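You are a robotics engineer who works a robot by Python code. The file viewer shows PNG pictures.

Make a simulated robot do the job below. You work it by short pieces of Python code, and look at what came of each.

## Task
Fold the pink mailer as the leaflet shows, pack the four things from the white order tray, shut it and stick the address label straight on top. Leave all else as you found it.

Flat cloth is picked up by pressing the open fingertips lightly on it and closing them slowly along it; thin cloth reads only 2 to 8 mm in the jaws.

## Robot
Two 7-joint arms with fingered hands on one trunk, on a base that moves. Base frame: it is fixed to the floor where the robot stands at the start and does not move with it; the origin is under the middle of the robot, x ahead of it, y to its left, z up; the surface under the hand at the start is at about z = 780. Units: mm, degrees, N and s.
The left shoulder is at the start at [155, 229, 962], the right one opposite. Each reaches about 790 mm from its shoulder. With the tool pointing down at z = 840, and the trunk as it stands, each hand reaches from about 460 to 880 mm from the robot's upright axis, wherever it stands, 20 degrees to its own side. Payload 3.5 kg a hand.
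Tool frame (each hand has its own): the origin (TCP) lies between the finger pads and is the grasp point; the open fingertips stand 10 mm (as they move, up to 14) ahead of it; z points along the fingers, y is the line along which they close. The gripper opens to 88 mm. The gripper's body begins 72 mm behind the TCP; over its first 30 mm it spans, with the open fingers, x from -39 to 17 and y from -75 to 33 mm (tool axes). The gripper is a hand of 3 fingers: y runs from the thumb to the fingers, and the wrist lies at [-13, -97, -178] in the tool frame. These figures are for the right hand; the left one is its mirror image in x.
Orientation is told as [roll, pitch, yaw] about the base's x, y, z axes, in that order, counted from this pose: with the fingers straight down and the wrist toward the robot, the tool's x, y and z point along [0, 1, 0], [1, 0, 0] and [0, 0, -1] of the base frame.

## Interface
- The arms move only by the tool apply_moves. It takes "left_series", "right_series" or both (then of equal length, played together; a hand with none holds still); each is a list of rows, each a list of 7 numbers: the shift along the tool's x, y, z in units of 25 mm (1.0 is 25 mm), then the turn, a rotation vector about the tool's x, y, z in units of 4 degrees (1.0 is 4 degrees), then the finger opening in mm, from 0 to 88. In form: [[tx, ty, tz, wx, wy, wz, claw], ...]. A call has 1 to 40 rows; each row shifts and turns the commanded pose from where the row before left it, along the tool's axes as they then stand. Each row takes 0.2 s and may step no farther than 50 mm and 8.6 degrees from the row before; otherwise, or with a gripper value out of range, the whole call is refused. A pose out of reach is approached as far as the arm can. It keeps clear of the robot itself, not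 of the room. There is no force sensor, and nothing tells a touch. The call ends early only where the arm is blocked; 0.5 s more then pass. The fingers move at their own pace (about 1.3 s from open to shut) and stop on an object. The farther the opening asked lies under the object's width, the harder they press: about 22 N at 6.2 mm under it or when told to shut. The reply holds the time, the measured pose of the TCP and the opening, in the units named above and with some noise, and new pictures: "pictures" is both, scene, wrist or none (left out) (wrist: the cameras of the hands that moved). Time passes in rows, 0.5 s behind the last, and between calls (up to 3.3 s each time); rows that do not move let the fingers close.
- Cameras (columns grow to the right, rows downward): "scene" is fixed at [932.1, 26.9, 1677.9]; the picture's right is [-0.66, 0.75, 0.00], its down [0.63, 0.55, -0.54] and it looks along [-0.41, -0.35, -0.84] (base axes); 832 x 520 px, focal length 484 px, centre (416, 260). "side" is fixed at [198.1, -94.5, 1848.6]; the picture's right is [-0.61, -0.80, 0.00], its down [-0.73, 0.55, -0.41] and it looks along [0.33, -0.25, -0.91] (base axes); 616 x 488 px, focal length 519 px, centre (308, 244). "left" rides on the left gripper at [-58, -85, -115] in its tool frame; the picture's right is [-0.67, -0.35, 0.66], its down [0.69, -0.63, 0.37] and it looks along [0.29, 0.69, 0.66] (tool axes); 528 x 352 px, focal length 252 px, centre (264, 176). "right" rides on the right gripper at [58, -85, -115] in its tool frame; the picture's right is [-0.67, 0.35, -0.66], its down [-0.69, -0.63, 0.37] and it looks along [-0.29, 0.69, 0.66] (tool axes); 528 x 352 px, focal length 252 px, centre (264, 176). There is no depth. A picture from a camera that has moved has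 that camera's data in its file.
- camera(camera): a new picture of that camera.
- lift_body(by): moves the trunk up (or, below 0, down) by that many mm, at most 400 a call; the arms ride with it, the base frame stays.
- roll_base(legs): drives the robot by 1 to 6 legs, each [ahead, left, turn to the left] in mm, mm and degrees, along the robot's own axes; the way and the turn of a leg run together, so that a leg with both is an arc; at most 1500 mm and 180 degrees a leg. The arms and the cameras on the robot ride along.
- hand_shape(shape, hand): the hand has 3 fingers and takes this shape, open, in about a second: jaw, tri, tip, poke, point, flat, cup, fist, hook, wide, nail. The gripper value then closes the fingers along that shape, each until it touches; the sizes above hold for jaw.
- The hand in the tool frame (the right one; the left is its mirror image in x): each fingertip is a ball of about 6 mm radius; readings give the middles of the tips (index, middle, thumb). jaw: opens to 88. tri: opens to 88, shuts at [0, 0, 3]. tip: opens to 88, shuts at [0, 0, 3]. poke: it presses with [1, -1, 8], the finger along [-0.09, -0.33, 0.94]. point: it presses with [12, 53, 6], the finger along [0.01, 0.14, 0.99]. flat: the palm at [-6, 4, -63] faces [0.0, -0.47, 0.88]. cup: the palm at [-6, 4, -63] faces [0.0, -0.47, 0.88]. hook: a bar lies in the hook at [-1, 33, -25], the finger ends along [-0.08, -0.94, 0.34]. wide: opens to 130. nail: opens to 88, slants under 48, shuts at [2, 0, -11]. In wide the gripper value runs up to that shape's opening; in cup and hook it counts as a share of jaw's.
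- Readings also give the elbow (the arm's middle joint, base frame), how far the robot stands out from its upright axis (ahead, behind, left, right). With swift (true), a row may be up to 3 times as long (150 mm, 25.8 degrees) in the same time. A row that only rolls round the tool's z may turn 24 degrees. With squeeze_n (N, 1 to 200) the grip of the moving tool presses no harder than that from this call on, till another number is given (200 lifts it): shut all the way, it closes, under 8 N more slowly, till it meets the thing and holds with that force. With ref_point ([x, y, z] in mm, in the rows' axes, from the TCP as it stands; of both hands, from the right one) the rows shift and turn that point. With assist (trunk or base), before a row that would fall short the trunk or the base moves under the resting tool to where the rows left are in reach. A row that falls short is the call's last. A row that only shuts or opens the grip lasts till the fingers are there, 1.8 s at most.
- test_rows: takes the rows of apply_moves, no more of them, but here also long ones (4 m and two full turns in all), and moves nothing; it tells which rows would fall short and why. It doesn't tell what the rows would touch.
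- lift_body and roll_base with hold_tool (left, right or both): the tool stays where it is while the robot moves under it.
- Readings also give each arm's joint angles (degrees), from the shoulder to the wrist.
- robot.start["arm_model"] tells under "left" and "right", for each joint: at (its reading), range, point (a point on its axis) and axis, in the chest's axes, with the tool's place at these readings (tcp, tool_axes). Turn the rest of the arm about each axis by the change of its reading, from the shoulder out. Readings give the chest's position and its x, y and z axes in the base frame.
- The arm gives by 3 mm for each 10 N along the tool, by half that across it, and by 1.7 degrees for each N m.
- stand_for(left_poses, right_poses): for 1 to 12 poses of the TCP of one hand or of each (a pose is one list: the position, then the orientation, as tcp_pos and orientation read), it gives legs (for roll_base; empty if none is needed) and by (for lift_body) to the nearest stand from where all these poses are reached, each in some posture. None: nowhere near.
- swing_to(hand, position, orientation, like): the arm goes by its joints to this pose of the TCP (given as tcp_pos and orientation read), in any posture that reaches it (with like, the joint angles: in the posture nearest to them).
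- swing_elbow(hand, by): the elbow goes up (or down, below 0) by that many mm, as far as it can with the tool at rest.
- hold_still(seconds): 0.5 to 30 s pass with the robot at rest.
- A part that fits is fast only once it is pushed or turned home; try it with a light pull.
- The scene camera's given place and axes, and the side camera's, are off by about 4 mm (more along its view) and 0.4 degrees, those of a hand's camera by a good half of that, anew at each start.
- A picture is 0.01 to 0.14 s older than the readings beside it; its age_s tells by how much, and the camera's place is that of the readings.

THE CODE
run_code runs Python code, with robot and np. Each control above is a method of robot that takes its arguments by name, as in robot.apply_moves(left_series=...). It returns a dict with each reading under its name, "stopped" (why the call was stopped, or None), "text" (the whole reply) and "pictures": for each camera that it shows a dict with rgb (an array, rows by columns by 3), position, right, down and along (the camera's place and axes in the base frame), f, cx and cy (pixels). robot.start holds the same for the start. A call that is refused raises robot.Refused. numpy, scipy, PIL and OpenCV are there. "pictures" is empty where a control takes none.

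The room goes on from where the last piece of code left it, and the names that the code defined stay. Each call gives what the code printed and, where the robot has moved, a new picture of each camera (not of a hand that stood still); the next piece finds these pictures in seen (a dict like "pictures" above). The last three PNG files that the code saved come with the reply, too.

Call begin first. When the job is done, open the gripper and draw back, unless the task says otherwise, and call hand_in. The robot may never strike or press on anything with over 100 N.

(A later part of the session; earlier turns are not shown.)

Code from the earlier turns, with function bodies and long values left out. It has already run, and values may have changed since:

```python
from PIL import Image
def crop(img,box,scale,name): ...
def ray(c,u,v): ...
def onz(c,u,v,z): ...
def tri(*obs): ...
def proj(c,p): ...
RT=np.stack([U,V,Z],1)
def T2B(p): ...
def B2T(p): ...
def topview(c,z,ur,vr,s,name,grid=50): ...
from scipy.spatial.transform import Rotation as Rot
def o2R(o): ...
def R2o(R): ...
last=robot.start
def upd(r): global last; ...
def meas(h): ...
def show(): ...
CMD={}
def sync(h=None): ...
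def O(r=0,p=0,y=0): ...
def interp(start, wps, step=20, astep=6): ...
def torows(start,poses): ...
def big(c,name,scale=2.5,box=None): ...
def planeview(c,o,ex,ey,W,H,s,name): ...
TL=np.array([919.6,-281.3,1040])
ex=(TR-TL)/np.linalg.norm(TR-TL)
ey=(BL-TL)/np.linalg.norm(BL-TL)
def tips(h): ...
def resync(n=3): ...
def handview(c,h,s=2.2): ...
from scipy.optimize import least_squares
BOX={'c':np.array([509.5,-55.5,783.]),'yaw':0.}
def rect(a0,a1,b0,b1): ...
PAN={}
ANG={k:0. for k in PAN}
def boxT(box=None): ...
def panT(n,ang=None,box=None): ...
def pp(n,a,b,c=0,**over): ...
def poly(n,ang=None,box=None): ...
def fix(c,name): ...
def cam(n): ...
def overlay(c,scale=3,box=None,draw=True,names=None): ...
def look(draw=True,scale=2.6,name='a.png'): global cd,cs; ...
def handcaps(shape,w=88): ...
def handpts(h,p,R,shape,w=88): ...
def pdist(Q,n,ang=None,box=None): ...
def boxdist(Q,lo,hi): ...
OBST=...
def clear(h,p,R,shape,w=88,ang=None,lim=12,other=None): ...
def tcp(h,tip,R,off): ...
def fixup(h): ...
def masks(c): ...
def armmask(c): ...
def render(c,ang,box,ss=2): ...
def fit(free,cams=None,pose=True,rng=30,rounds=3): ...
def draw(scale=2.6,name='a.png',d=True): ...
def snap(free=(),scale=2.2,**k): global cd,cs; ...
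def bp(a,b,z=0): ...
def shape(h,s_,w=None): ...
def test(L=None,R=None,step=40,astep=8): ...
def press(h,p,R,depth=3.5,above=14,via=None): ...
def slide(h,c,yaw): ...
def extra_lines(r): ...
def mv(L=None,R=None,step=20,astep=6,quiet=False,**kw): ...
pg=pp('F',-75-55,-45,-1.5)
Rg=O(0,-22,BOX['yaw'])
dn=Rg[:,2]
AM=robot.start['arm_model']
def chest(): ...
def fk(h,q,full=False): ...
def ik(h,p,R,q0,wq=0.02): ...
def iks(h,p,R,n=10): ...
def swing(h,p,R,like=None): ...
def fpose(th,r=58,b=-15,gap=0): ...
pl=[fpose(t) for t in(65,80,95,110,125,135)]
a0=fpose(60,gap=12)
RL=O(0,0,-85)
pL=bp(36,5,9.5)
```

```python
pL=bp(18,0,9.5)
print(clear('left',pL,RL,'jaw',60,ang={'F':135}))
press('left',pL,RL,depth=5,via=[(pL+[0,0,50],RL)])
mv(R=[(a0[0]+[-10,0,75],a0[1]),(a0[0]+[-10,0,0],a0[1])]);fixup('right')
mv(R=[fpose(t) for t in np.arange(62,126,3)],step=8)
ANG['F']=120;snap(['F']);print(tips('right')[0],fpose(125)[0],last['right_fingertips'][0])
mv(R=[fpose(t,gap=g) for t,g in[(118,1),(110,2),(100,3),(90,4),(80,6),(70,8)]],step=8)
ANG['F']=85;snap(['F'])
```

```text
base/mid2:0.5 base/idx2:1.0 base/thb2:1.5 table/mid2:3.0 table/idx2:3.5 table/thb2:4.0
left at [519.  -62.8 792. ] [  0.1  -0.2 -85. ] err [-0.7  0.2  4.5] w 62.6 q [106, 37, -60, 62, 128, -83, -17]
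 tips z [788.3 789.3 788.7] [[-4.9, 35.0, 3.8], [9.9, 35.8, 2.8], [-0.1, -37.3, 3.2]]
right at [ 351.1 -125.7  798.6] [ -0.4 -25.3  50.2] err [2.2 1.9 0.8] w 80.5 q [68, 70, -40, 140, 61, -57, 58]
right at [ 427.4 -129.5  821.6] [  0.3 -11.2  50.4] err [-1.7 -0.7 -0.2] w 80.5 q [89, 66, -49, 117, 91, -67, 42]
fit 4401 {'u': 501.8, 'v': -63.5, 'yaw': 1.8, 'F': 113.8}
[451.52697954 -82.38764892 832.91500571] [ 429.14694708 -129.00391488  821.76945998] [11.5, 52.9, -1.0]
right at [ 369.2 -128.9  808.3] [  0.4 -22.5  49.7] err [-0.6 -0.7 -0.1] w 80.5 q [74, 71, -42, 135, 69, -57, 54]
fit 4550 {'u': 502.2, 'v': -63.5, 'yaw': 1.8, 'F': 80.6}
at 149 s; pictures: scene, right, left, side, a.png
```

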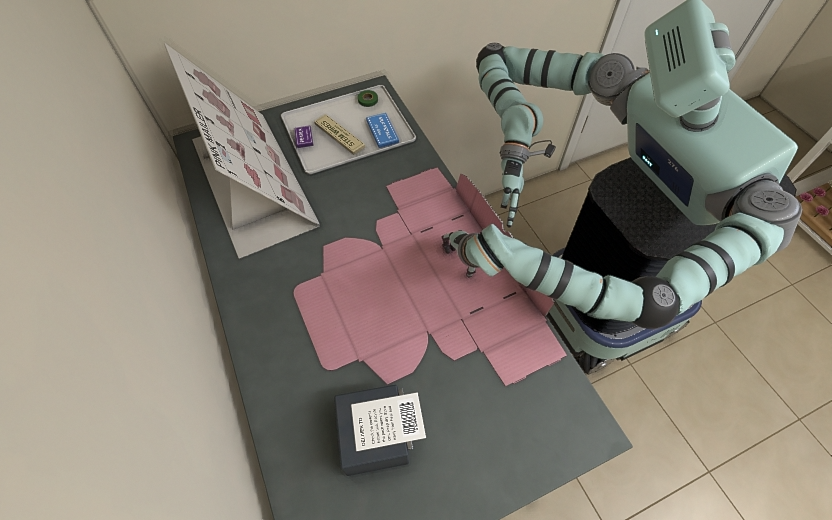

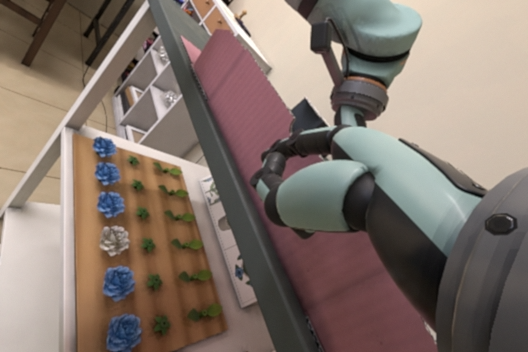

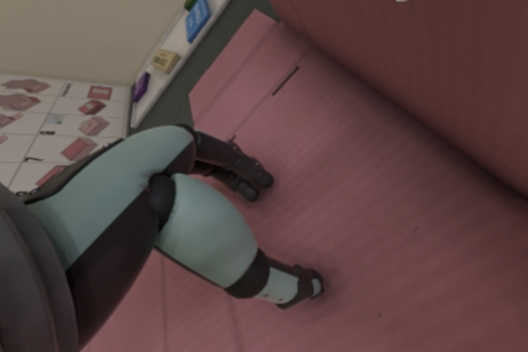

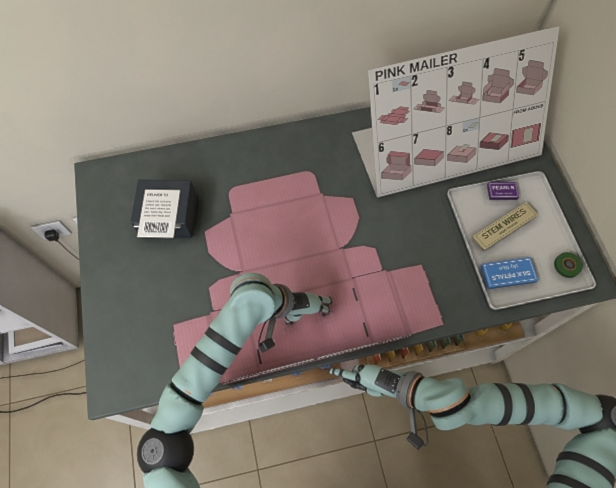

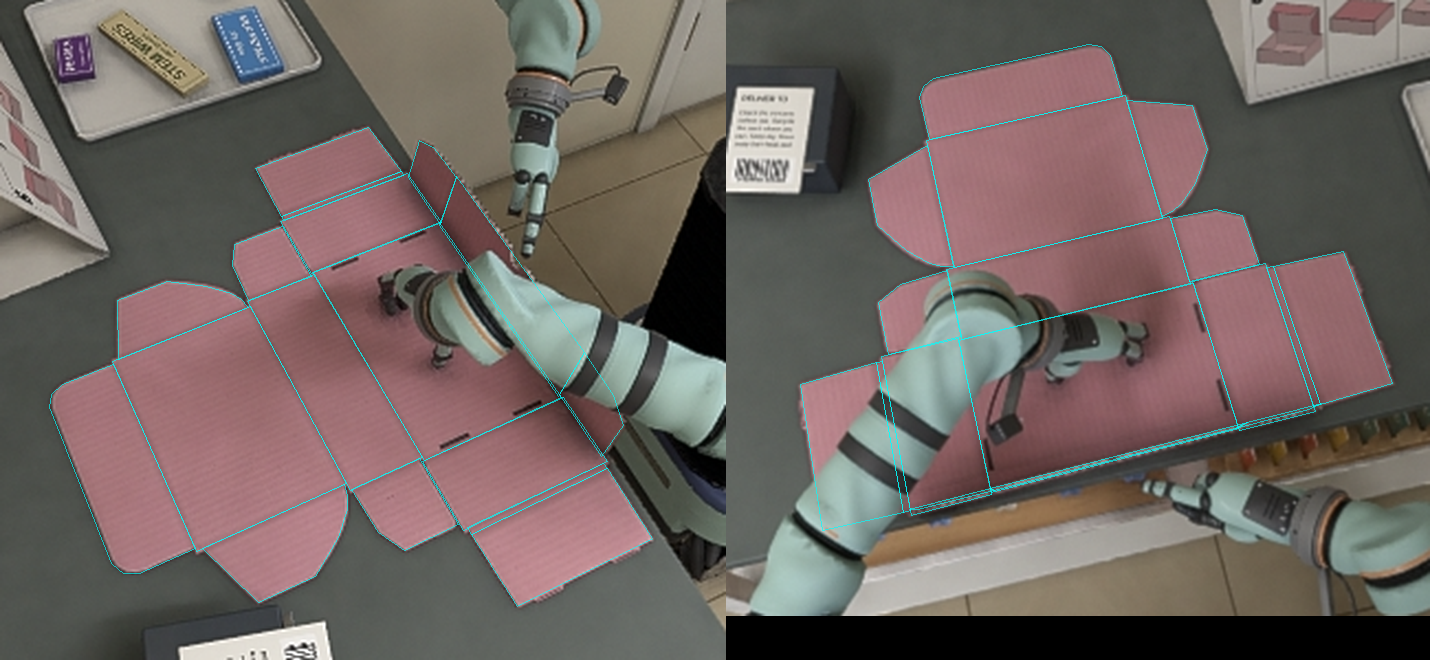

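```python
def tipang(h,n,i=0):
    # fold angle of panel n if its outer face touches the fingertip
    par,hp,ax,pl_=PAN[n];T=panT(par);q=np.linalg.inv(T)@np.r_[tips(h)[i],1];q=q[:3]-[hp[0],hp[1],-1.5]
    ax=np.array(ax,float);e=np.cross([0,0,1.],ax);x=q@e;z=q[2]
    return round(float(np.degrees(np.arctan2(z,x)+np.arcsin(7.5/np.hypot(x,z)))%360),1),round(float(np.hypot(x,z)),1)
mv(R=[fpose(t) for t in np.arange(78,133,3)],step=8);print(tipang('right','F'))
upd(robot.hold_still(seconds=2))
mv(R=[fpose(t,gap=g) for t,g in[(124,1),(116,1),(108,2),(100,3),(90,4),(80,6),(72,8)]],step=8)
ANG['F']=87;snap(['F'])
```

```text
right at [ 434.2 -130.7  819.1] [  0.3 -10.3  50.6] err [-1.4 -1.8  0. ] w 0.1 q [90, 65, -50, 115, 92, -67, 40]
(129.5, 55.5)
right at [ 371.2 -130.4  808.9] [  0.2 -22.6  49.8] err [-0.8 -2.1 -1.1] w 0.1 q [74, 72, -42, 135, 70, -56, 54]
fit 4509 {'u': 501.5, 'v': -64.0, 'yaw': 1.8, 'F': 97.6}
at 159 s; pictures: scene, right, side, a.png
```

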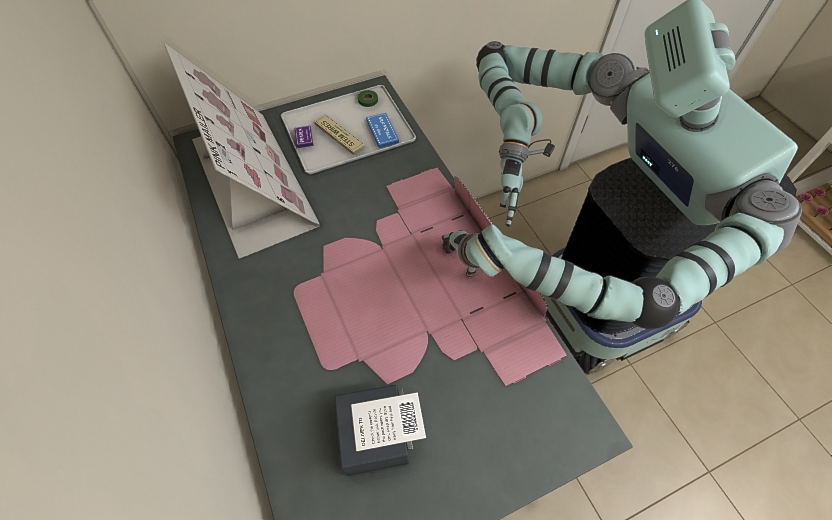

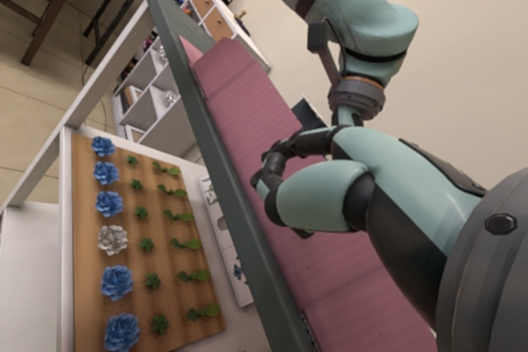

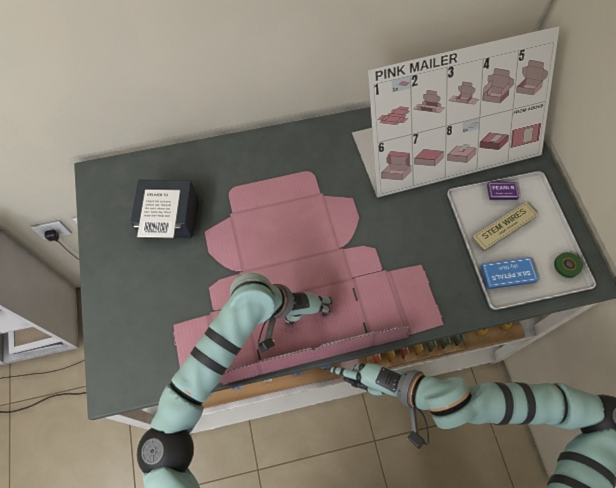

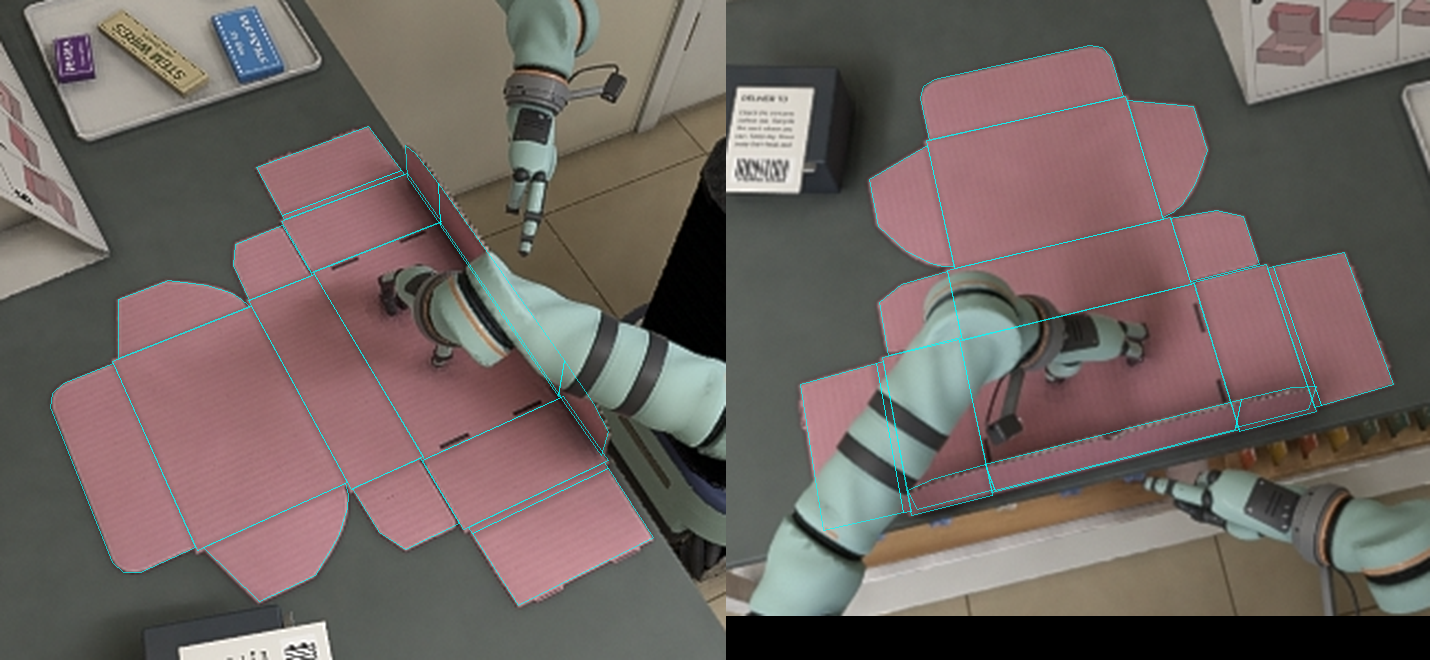

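```python
mv(R=[(CMD['right'][0]+[0,0,100],),([540,-330,910],O(0,0,60))],L=[(CMD['left'][0]+[0,0,25],)],step=25)
upd(robot.roll_base(legs=[[130,0,0]],hold_tool='both'));sync()
shape('right','nail',48)
snap(['F'])
Rn=O(0,-4,90+BOX['yaw']);pe=pp('DR',240,-174,0);print(pe)
THB=np.array([-0.8,-30.7,-11.6])
p0=tcp('right',pp('DR',240,-174-12,0)+[0,0,3.5],Rn,THB)
print(p0,clear('right',p0,Rn,'nail',48,lim=30))
test(R=[(p0+[0,0,60],Rn),(p0,Rn)]);show()
```

```text
left at [518.9 -62.4 812.3] [  0.    0.  -85.1] err [-0.8  0.6 -0.2] w 60.2 q [108, 38, -59, 62, 130, -85, -15]
right at [ 537.9 -332.   906.6] [ 0.2  0.2 60.2] err [-2.1 -2.  -3.4] w 0.1 q [102, 67, -44, 64, 137, -103, -4]
fit 4350 {'u': 501.5, 'v': -64.0, 'yaw': 1.8, 'F': 97.6}
[ 746.77186085 -230.45691034  783.        ]
[ 745.36823987 -211.05677068  777.06978076] leaf/wrist:-43.2 leaf/flange:-29.7 leaf/palm:-1.1 table/thb2:-0.5 DR/idx2:0.6 table/idx2:3.1 table/thb1:3.2
9 rows: ['right hand would fall short: row 6, 7 (row 6: the arm is stretched; short by 5.0 mm and 1.0 degrees; no clear posture reaches the last pose from here; it does with the base 100.0 mm ahead and 0.0 to the left; it does with the tool turned by [-12.0, -28.0, -2.0] degrees about the base axes; with assist the robot looks for a place from which the rows are in reach)']
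left [516.5 -64.2 811.8] [ -0.    0.1 -85.2] w 60.2 jaw elb [408. 296. 952.] q [104.  53. -62. 103. 120. -73.   8.]
right [ 534.3 -333.3  906.1] [ 0.3  0.1 59.9] w 48.2 nail elb [ 262. -563.  989.] q [ 86.  91. -36. 102. 143. -89.   4.]
t 169.1 base [-48.6, -40.3, -24.9] [-27. -57.   0.] trunk [-49.0, 405.0] out [599.0, 264.0, 421.0, 568.0]
at 169 s; pictures: scene, right, left, side, a.png
```

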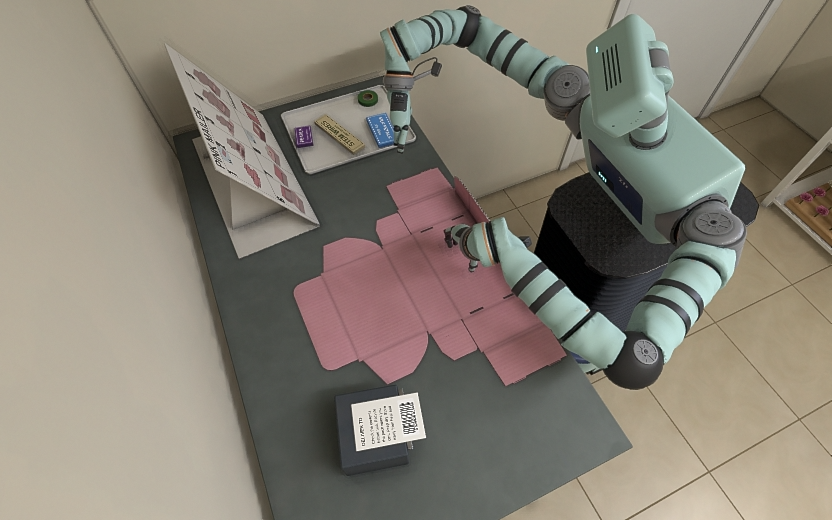

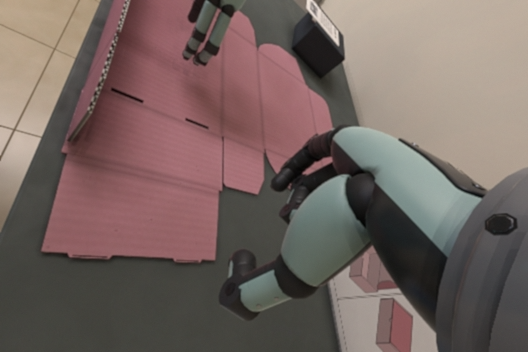

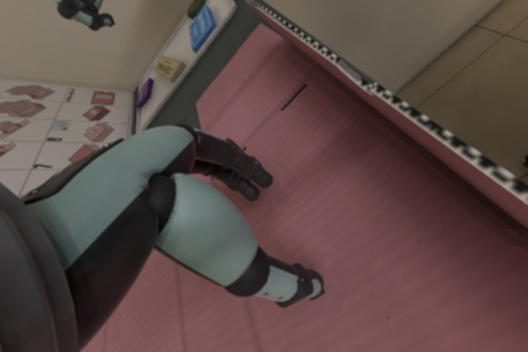

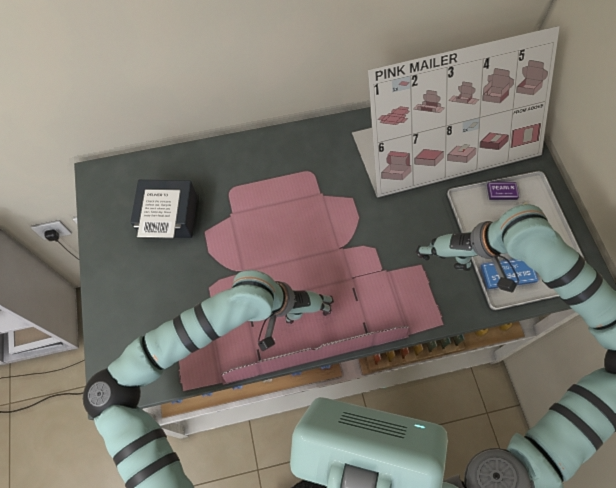

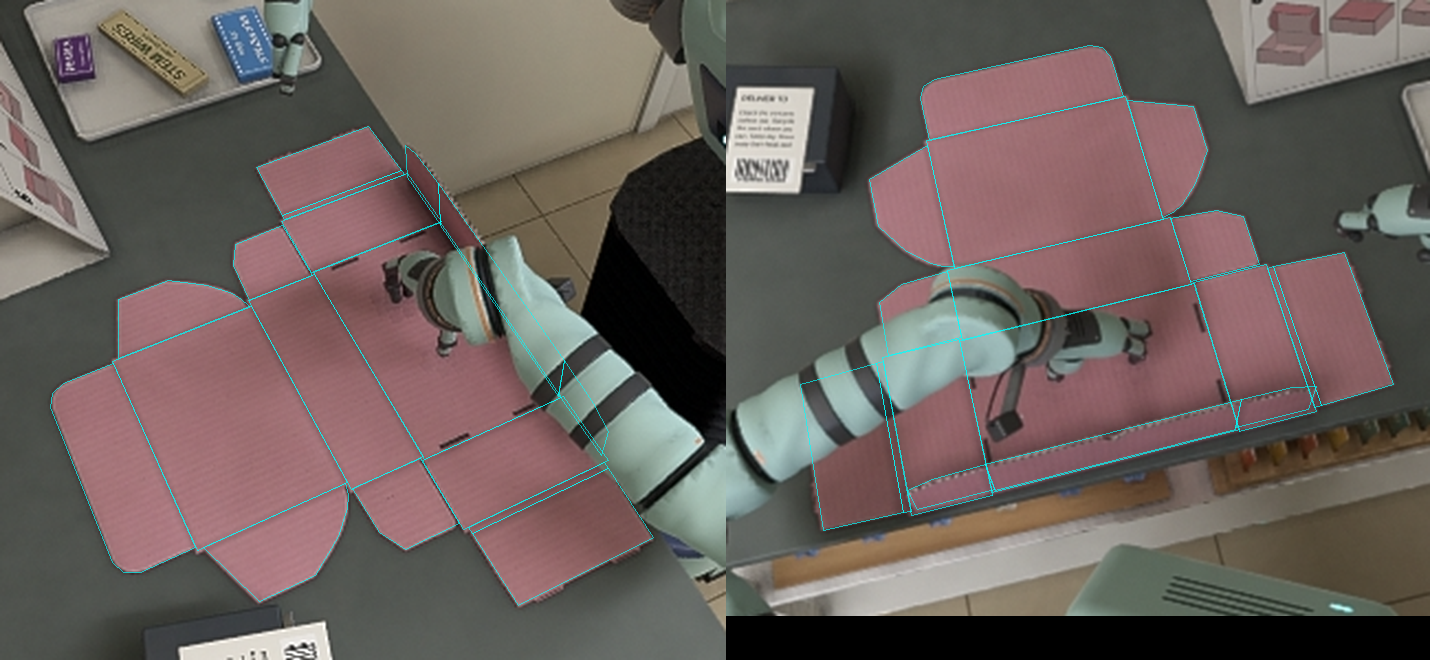

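```python
del OBST['leaf']
def leafdist(Q):
    n=np.cross(ex,ey);n/=np.linalg.norm(n);A=np.linalg.inv(np.stack([ex,ey,n],1));q=(Q-TL)@A.T
    return boxdist(q,(0,0,-1),(416,300,1))
def clear(h,p,R,shape,w=88,ang=None,lim=12,other=None,k=7):
    a=dict(ANG);a.update(ang or {})
    N,Q,Rr=handpts(h,np.array(p,float),R,shape,w);out=[]
    for n in list(PAN)+list(OBST)+['leaf']:
        d=(pdist(Q,n,a) if n in PAN else leafdist(Q) if n=='leaf' else boxdist(Q,*OBST[n]))-Rr
        for part in dict.fromkeys(N[d<lim]):
            out.append((round(float(d[N==part].min()),1),n,str(part)))
    if other is not None:
        N2,Q2,R2=handpts(*other);D=np.linalg.norm(Q[:,None]-Q2[None],axis=2)-Rr[:,None]-R2[None]
        i,j=np.unravel_index(D.argmin(),D.shape)
        if D.min()<lim+25: out.append((round(float(D.min()),1),'hand:'+N2[j],str(N[i])))
    out.sort();return ' '.join(f'{n}/{q}:{d}' for d,n,q in out[:k])
Rn=O(0,-3,56+BOX['yaw']);THB=np.array(last['right_fingertips'][2]);print(last['right_fingertips'])
din=Rn[:,1]*[1,1,0];din/=np.linalg.norm(din)
pe=pp('DR',202,-166,0)
p0=tcp('right',pe-14*din+[0,0,3.5],Rn,THB)
print(p0,clear('right',p0,Rn,'nail',48,lim=30,k=12))
if test(R=[(p0+[0,0,60],Rn),(p0,Rn),(p0+30*din,Rn)]):
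    pL=bp(25,0,9.5);press('left',pL,RL,depth=5)
    mv(R=[(p0+[0,0,70],Rn),(p0+[0,0,12],Rn)],step=25);fixup('right')
    for dz in(5,2,0,-2):
        mv(R=[(p0+[0,0,dz],Rn)],step=4);print(dz,tips('right')[:,2].round(1),last['right_fingertips'])
    big(cam('right'),'a.png',2.5,(130,90,400,352))
```

```text
[[0.2, 29.6, -10.6], [-7.4, -2.8, -40.6], [-0.2, -30.3, -10.9]]
[ 717.34484311 -209.29760058  777.20071755] table/thb2:0.1 DR/idx2:0.2 table/idx2:2.7 table/thb1:4.2 DR/idx1:5.7 DR/thb2:7.5 table/idx1:8.2 lid/idx1:9.8 lid/idx2:10.3 DR/mid1:13.5 DR/mid2:14.0 DR/mid0:14.8
9 rows: ['every row is in reach']
left at [527.8 -64.9 793.4] [  0.2  -0.3 -84.9] err [ 1.3 -1.7  5.9] w 60.1 q [102, 52, -62, 101, 118, -72, 4]
 tips z [790.3 790.4 790.3] [[-5.4, 35.2, 3.3], [8.4, 36.3, 3.2], [0.3, -38.2, 2.9]]
right at [ 720.1 -210.6  787.8] [ 0.1 -2.7 57.7] err [ 2.7 -1.3 -1.4] w 48.3 q [96, 47, -45, 58, 115, -82, -9]
right at [ 716.  -210.5  780.9] [-0.3 -3.2 57.8] err [-1.4 -1.2 -1.3] w 48.3 q [94, 48, -45, 61, 114, -80, -8]
5 [793.1 821.3 790.1] [[0.2, 29.6, -10.6], [-7.4, -2.8, -40.6], [-0.2, -30.3, -10.9]]
right at [ 716.1 -208.9  779.8] [-0.3 -3.3 58. ] err [-1.2  0.4  0.6] w 48.3 q [94, 48, -45, 61, 114, -80, -9]
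2 [792.1 820.2 788.9] [[0.2, 29.6, -10.6], [-7.4, -2.8, -40.6], [-0.2, -30.3, -10.9]]
right at [ 714.1 -208.5  777.6] [-0.3 -3.2 57.8] err [-3.2  0.8  0.4] w 48.3 q [94, 48, -45, 62, 114, -80, -8]
0 [789.8 818.  786.8] [[0.2, 29.6, -10.6], [-7.4, -2.8, -40.6], [-0.2, -30.3, -10.9]]
right at [ 715.2 -208.8  778. ] [-0.4 -3.2 57.8] err [-2.1  0.5  2.8] w 47.1 q [94, 48, -45, 61, 113, -80, -9]
-2 [790.2 818.4 787.8] [[0.2, 29.6, -10.6], [-7.4, -2.8, -40.6], [-1.0, -31.2, -11.6]]
at 178 s; pictures: scene, right, left, side, a.png
```

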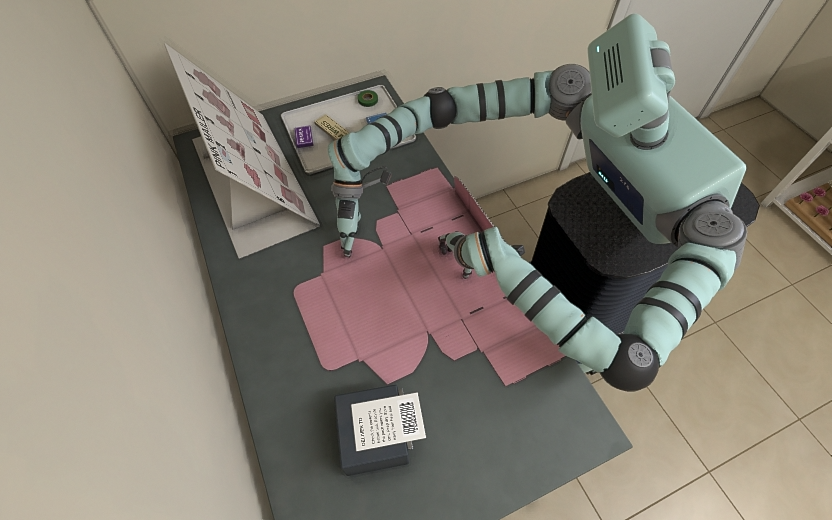

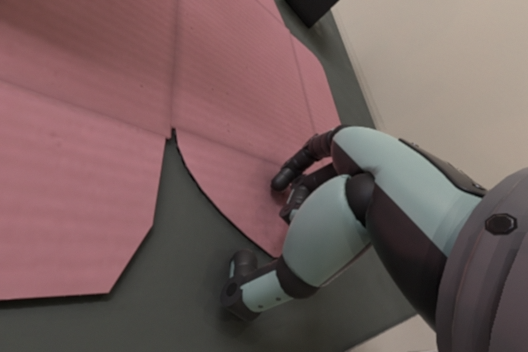

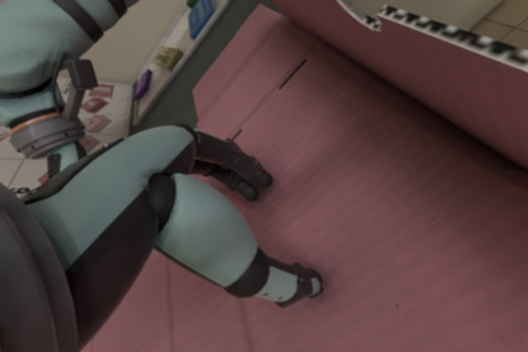

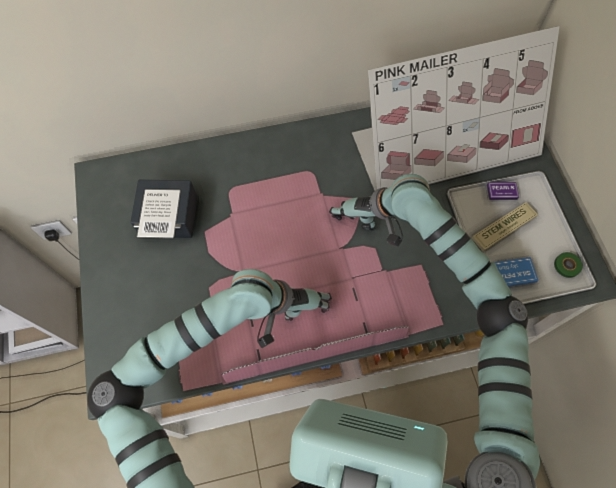

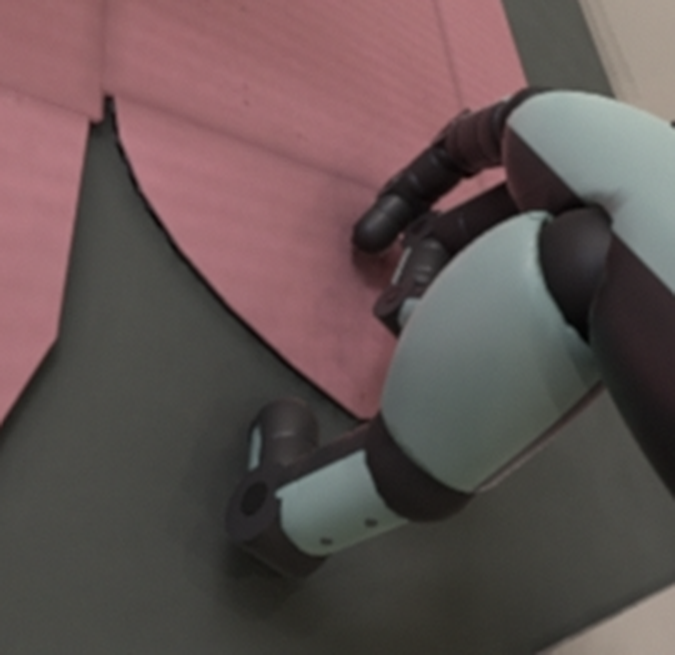

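```python
t0=CMD['right'][0]+CMD['right'][1]@THB
def thp(tip,pitch,yaw=None): 
    R_=O(0,pitch,(56+BOX['yaw']) if yaw is None else yaw);return (tcp('right',tip,R_,THB),R_)
mv(R=[thp(t0+8*din,-4),thp(t0+16*din,-7),thp(t0+22*din,-9)],step=3,astep=1)
print(tips('right').round(1),last['right_fingertips'])
big(cam('right'),'a.png',2.5,(130,90,400,352))
```

```text
right at [ 726.9 -189.6  781.3] [-0.4 -9.  58. ] err [-2.6  0.4  2.8] w 47.7 q [93, 46, -42, 60, 112, -74, -13]
[[ 741.3 -166.1  796.4]
 [ 728.1 -201.1  821. ]
 [ 709.9 -217.4  787.1]] [[0.2, 29.6, -10.6], [-7.4, -2.8, -40.6], [-0.4, -31.3, -10.8]]
at 180 s; pictures: scene, right, side, a.png
```

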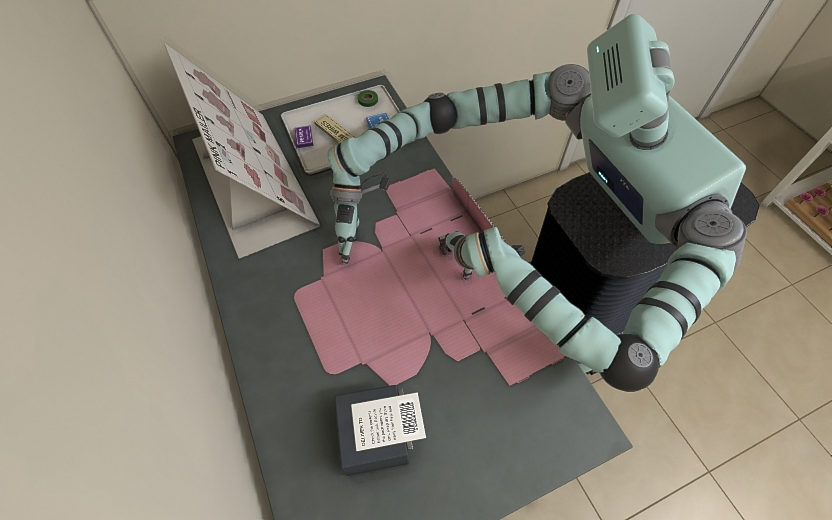

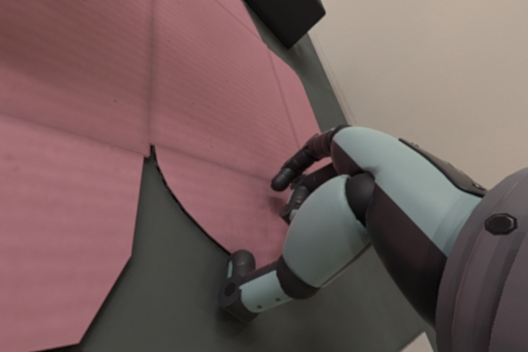

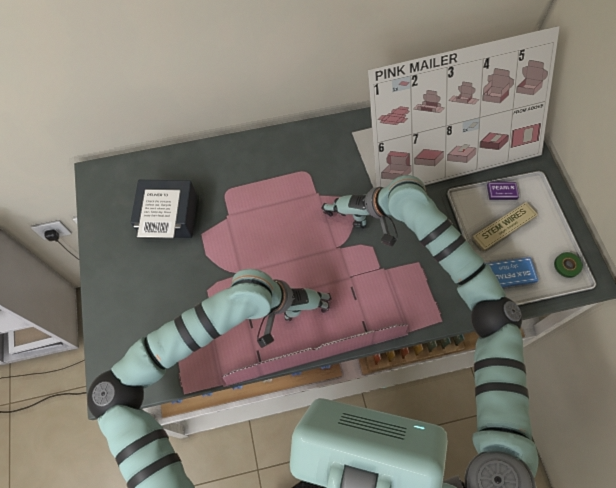

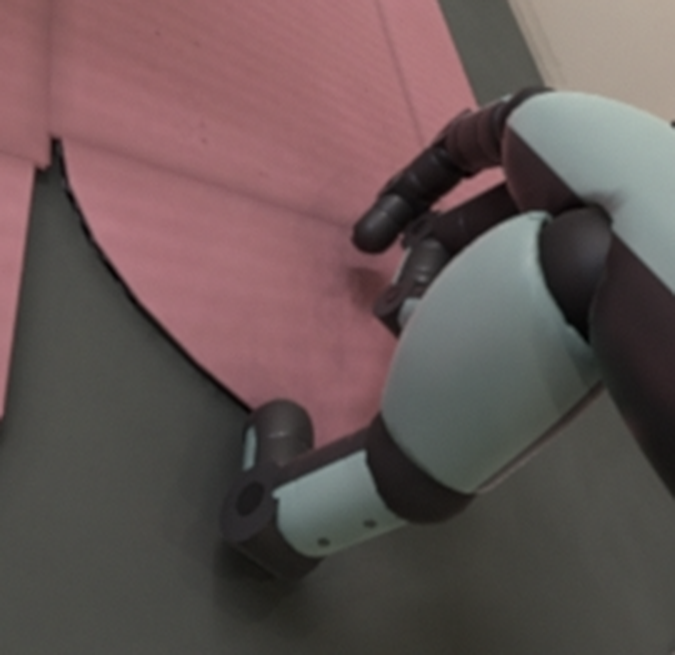

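```python
mv(R=[(CMD['right'][0]-8*din+[0,0,6],),([690,-290,860],O(0,-10,75))],L=[(CMD['left'][0]+[0,0,25],),(CMD['left'][0]+[0,0,110],)],step=20);fixup('left');fixup('right')
shape('right','flat');print(last['right_fingertips'])
mv(R=[(None,None,88)],quiet=True);print(last['right_fingertips'])
snap(['F'])
pg=pp('F',-75-55,25,-1.5);Rg=O(0,4,BOX['yaw'])
test(L=[(pg+[0,0,60],Rg,35),(pg,Rg),(pg+[0,0,90],Rg)])
FT=np.array([-9,86,-13.])
def flatp(tip,pitch=-12,yaw=85,roll=0):
    R_=O(roll,pitch,yaw);return tcp('right',tip,R_,FT),R_
for a,b in[(215,-195),(215,-130)]:
    q=flatp(bp(a,b,6));print(q[0],clear('right',*q,'flat',lim=25,k=12))
test(R=[flatp(bp(215,-195,40)),flatp(bp(215,-195,6)),flatp(bp(215,-110,6))])
```

```text
left at [526.8 -62.9 900. ] [  0.1  -0.4 -85. ] err [0.3 0.3 2.5] w 58.3 q [114, 53, -59, 96, 132, -82, 9]
right at [ 685.7 -287.6  860.9] [ -0.4 -10.2  75.4] err [-4.3  2.4  0.9] w 47.7 q [96, 57, -36, 55, 140, -102, -24]
[[9.3, 79.0, -19.0], [-8.2, 83.1, -10.1], [43.4, 42.2, -37.8]]
[[8.4, 81.6, -21.3], [-9.4, 90.1, -16.4], [35.0, 46.7, -39.1]]
fit 4044 {'u': 502.0, 'v': -62.7, 'yaw': 3.2, 'F': 97.0}
17 rows: ["left hand would fall short: row 17 (row 17: the arm would meet the robot's body; short by 25.0 mm and 0.0 degrees; the last pose is in reach with the trunk moved by 50.0 mm; with assist the robot looks for a place from which the rows are in reach)"]
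[ 711.31738197 -325.89929935  758.40367578] table/mid2:2.5 table/idx2:7.1 table/mid1:12.1 DR/mid2:15.8 table/idx1:15.9 table/thb2:19.3 table/thb1:22.8 table/mid0:24.9 tray/cam:25.0
[ 707.73542557 -260.99806986  758.40367578] DR/mid2:0.0 table/mid2:2.5 DR/idx2:4.6 table/idx2:7.1 DR/mid1:9.6 table/mid1:12.1 DR/idx1:13.4 table/idx1:15.9 lid/mid2:16.8 table/thb2:19.3 DR/mid0:22.4 lid/idx2:22.5
7 rows: ['right hand would fall short: row 3 (row 3: the arm is stretched; short by 20.0 mm and 2.0 degrees; another posture of the arm reaches the last pose; with assist the robot looks for a place from which the rows are in reach)']
at 184 s; pictures: scene, right, left, side, a.png
```

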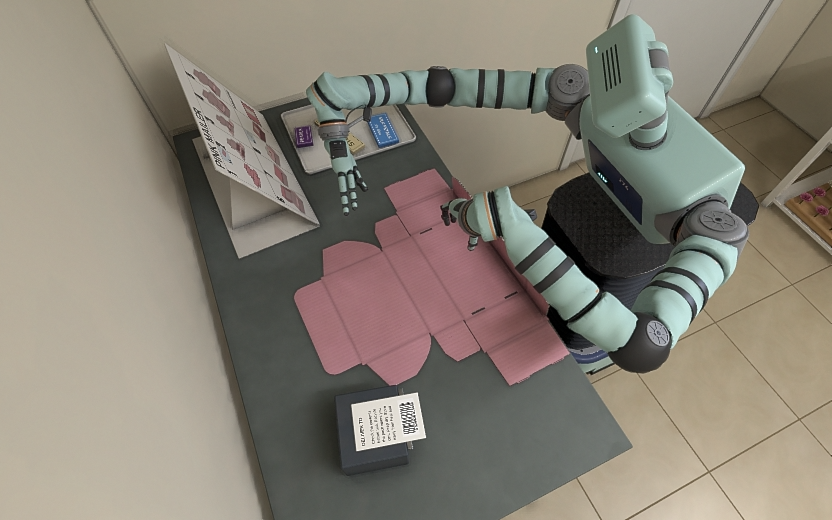

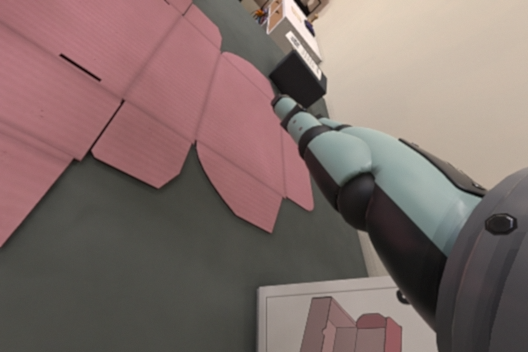

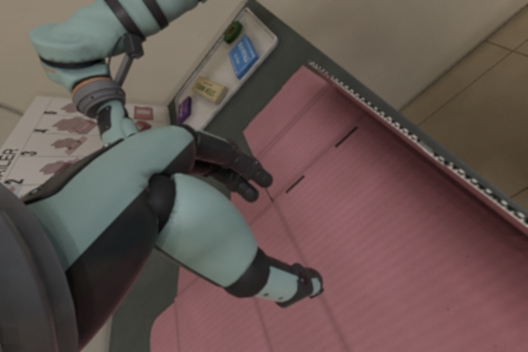

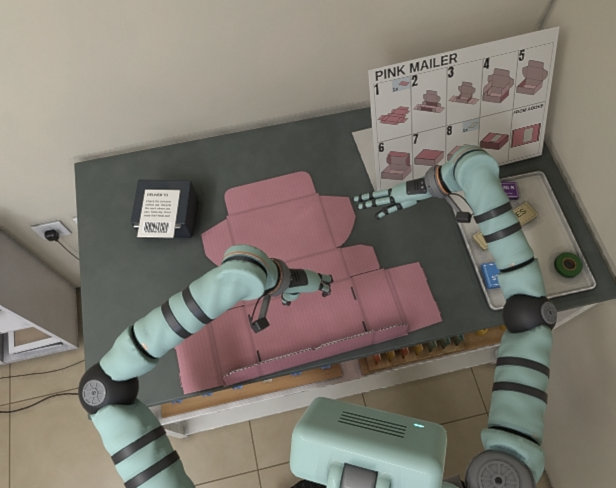

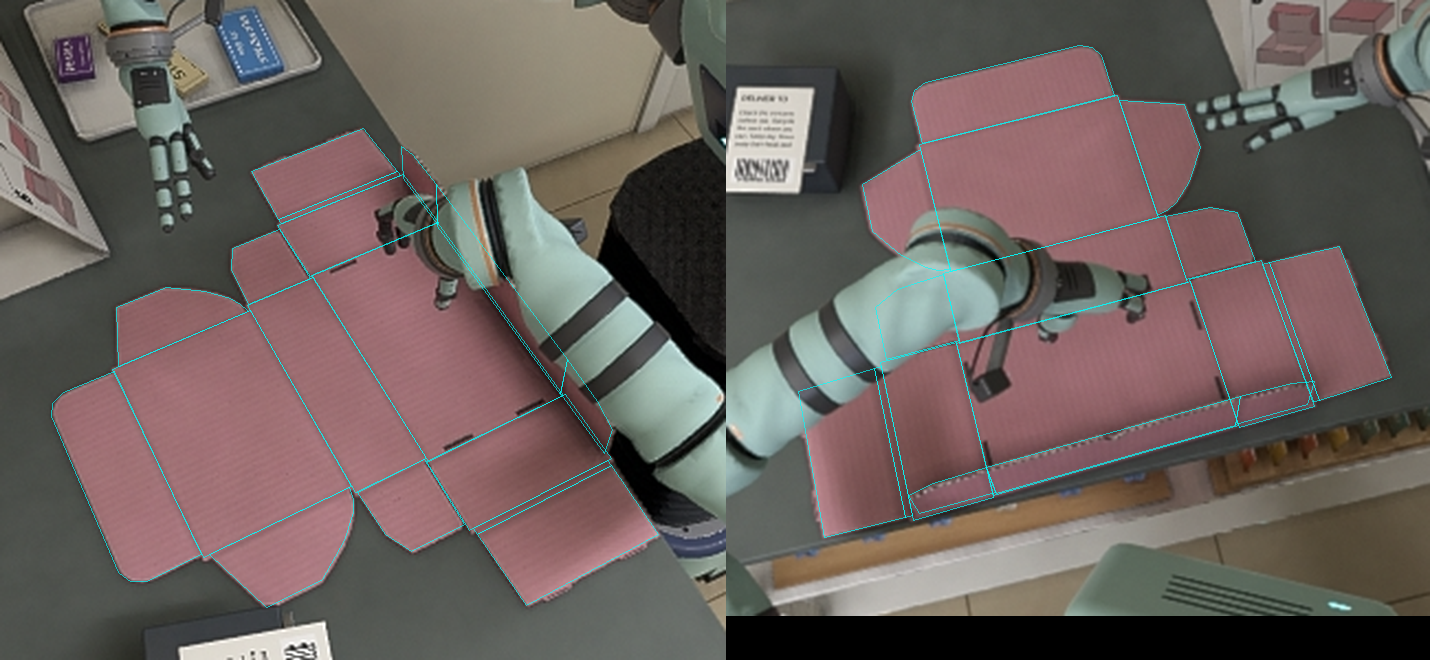

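```python
pg=pp('F',-75-52,5,-1.5);Rg=O(0,5,BOX['yaw'])
ok=test(L=[(pg+[0,0,60],Rg,35),(pg,Rg),(pg+[8,0,70],O(0,14,0))])
FT=np.array([-9.3,88,-14.])
ok2=test(R=[flatp(bp(185,-200,40),yaw=68),flatp(bp(185,-200,6),yaw=68),flatp(bp(215,-110,6),yaw=68)])
print(clear('right',*flatp(bp(185,-200,5),yaw=68),'flat',lim=25,k=12))
if ok and ok2:
    mv(L=[(pg+[15,0,65],Rg,35),(pg+[3,0,40],Rg)],step=25);fixup('left')
    mv(L=[(pg,Rg)],step=10)
    mv(L=[(None,None,0)],squeeze_n=20);print(last['left_fingertips'])
    mv(L=[(CMD['left'][0]+[0,0,6],)],step=3)
    slide('left',(502,-66),0)
    mv(L=[(CMD['left'][0]+[8,0,60],O(0,14,0))],step=6,astep=1.5)
    mv(R=[flatp(bp(185,-210,40),yaw=68),flatp(bp(185,-205,10),yaw=68)]);fixup('right')
```

```text
16 rows: ['every row is in reach']
7 rows: ['every row is in reach']
table/mid2:0.1 table/idx2:4.7 table/mid1:9.7 table/idx1:13.5 table/thb2:16.9 table/thb1:20.4 table/mid0:22.5 table/thb0:23.3 table/idx0:23.9
left at [437.3 -62.9 870.8] [0.  4.9 3.1] err [ 1.2 -1.4 -2.3] w 33.5 q [150, 48, -94, 124, 119, -95, 138]
left at [434.1 -60.8 834.1] [0.1 4.9 3.2] err [1.  0.8 1. ] w 33.5 q [147, 46, -96, 127, 112, -93, 143]
left at [434.2 -60.  833.8] [0.1 4.9 3.2] err [1.1 1.6 0.7] w 0.1 q [147, 46, -96, 127, 112, -93, 143]
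[[-5.4, 4.8, 4.3], [10.5, 6.5, 2.9], [0.6, -6.3, 3.1]]
left at [433.1 -60.  840.2] [0.1 4.9 3.2] err [-0.   1.5  1.1] w 0.1 q [148, 46, -96, 126, 113, -93, 142]
left at [432.9 -59.6 840.4] [0.3 5.  0.2] err [-0.4  1.4  1.3] w 0.1 q [146, 48, -95, 127, 112, -92, 139]
left at [441.3 -59.7 897.9] [-0.1 14.4  0.1] err [-0.   1.3 -1.2] w 0.1 q [149, 51, -91, 116, 130, -95, 124]
right at [ 648.1 -347.1  760.4] [  0.2 -11.8  68. ] err [ 0.9 -2.5 -0.6] w 0.0 q [72, 65, -28, 71, 135, -86, -31]
at 198 s; pictures: scene, right, left, side
```

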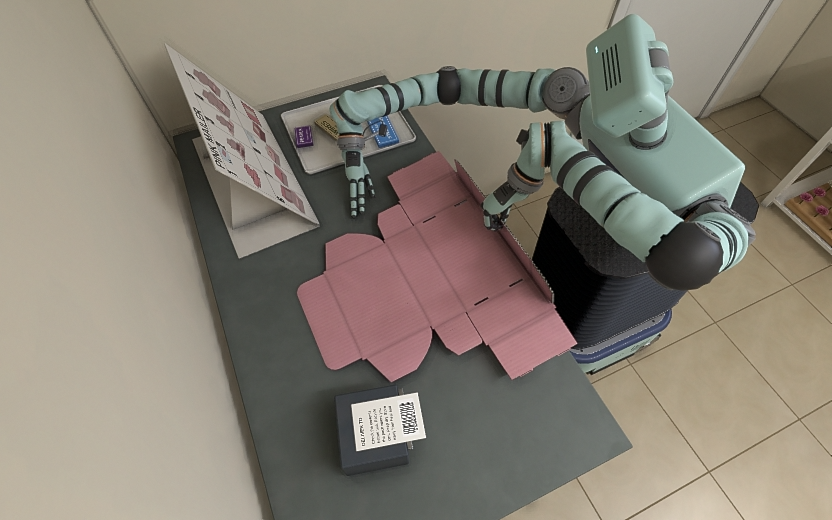

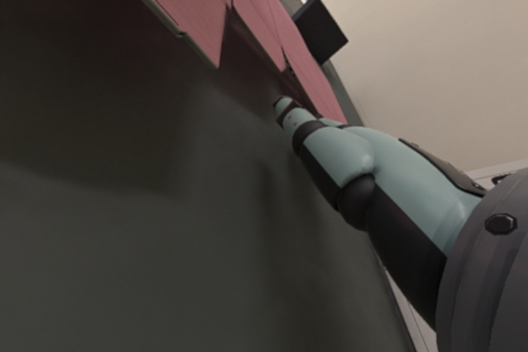

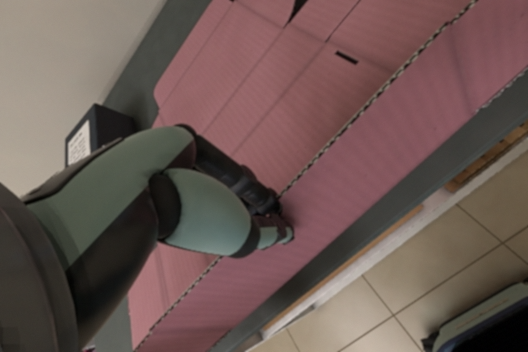

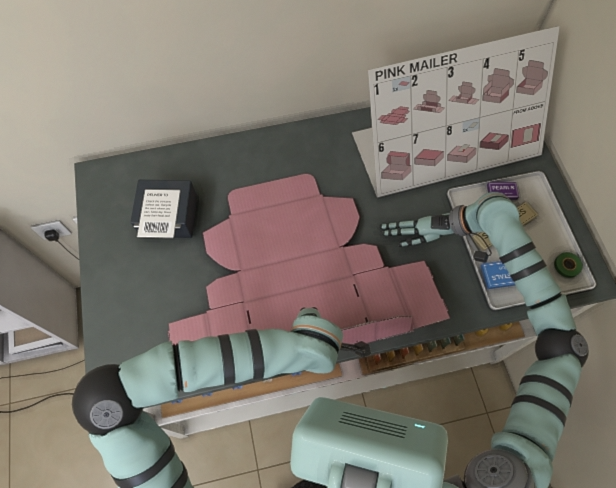

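```python
cs=cam('scene');cd=cam('side');cr=cam('right')
a=overlay(cs,6,(300,190,440,290),False);b=overlay(cd,6,(290,180,430,280),False)
im=Image.new('RGB',(1680,600));im.paste(a,(0,0));im.paste(b,(840,0));im.save('a.png')
big(cr,'b.png',4,(160,0,400,160));print(tips('right').round(1))
```

```text
[[ 668.7 -274.   798. ]
 [ 687.8 -274.7  791.8]
 [ 631.2 -299.3  809.2]]
at 198 s; pictures: a.png, b.png
```

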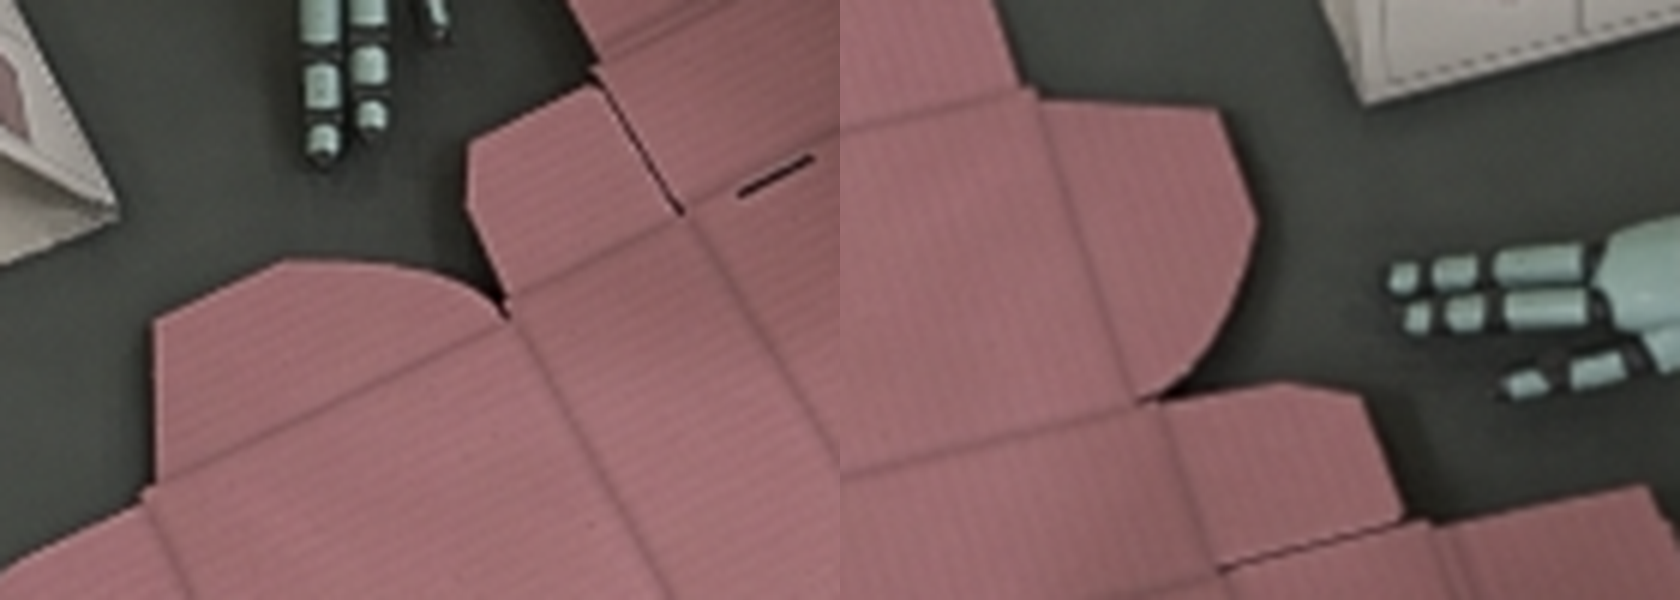

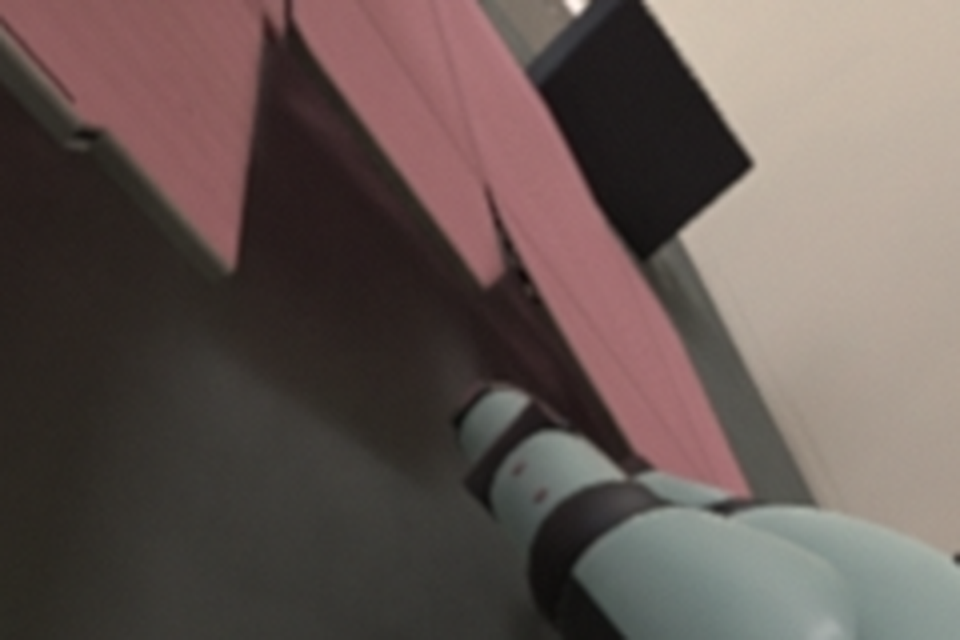

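```python
for k,(a,b) in {'dust214':((287,260),(1257,222)),'dust268':((155,319),(1217,110)),'ear133':((469,143),(1361,397)),'ear146':((467,207),(1285,381)),'lidcorner':((140,493),(1034,88))}.items():
    p,e=tri((cs,300+a[0]/6,190+a[1]/6),(cd,290+(b[0]-840)/6,180+b[1]/6));print(k,B2T(p).round(1),np.round(e,1))
```

```text
dust214 [ 715.9 -229.7  799.2] [0.1 0.1]
dust268 [ 768.8 -228.3  793.9] [0.1 0.1]
ear133 [ 635.1 -247.1  806.5] [0.4 0.4]
ear146 [ 647.2 -221.2  805.2] [0.5 0.5]
lidcorner [ 797.2 -162.7  787.7] [0.1 0.1]
at 198 s; pictures: none, as the robot has not moved
```

```python
mv(R=[flatp([716,-262,788],yaw=72),flatp([716,-245,787],yaw=72)],step=8);print(tips('right').round(1))
mv(R=[flatp([716,-215,787],yaw=74),flatp([716,-195,792],yaw=75),flatp([716,-165,805],yaw=78)],step=6);print(tips('right').round(1))
look(False,2.2)
```

```text
right at [ 680.8 -321.9  755.7] [  0.1 -12.2  71.5] err [-0.7 -0.6  0.7] w 0.0 q [80, 57, -31, 58, 135, -91, -35]
[[ 696.7 -247.9  793.8]
 [ 716.2 -246.5  787.3]
 [ 660.8 -275.4  804.7]]
right at [ 689.5 -244.9  773.9] [  0.1 -12.   77.8] err [-0.1 -0.5  0.9] w 0.0 q [88, 50, -36, 56, 134, -92, -33]
[[ 695.8 -169.2  811.5]
 [ 716.4 -166.   805.2]
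 [ 665.2 -200.4  822.4]]
at 203 s; pictures: scene, right, side, a.png
```

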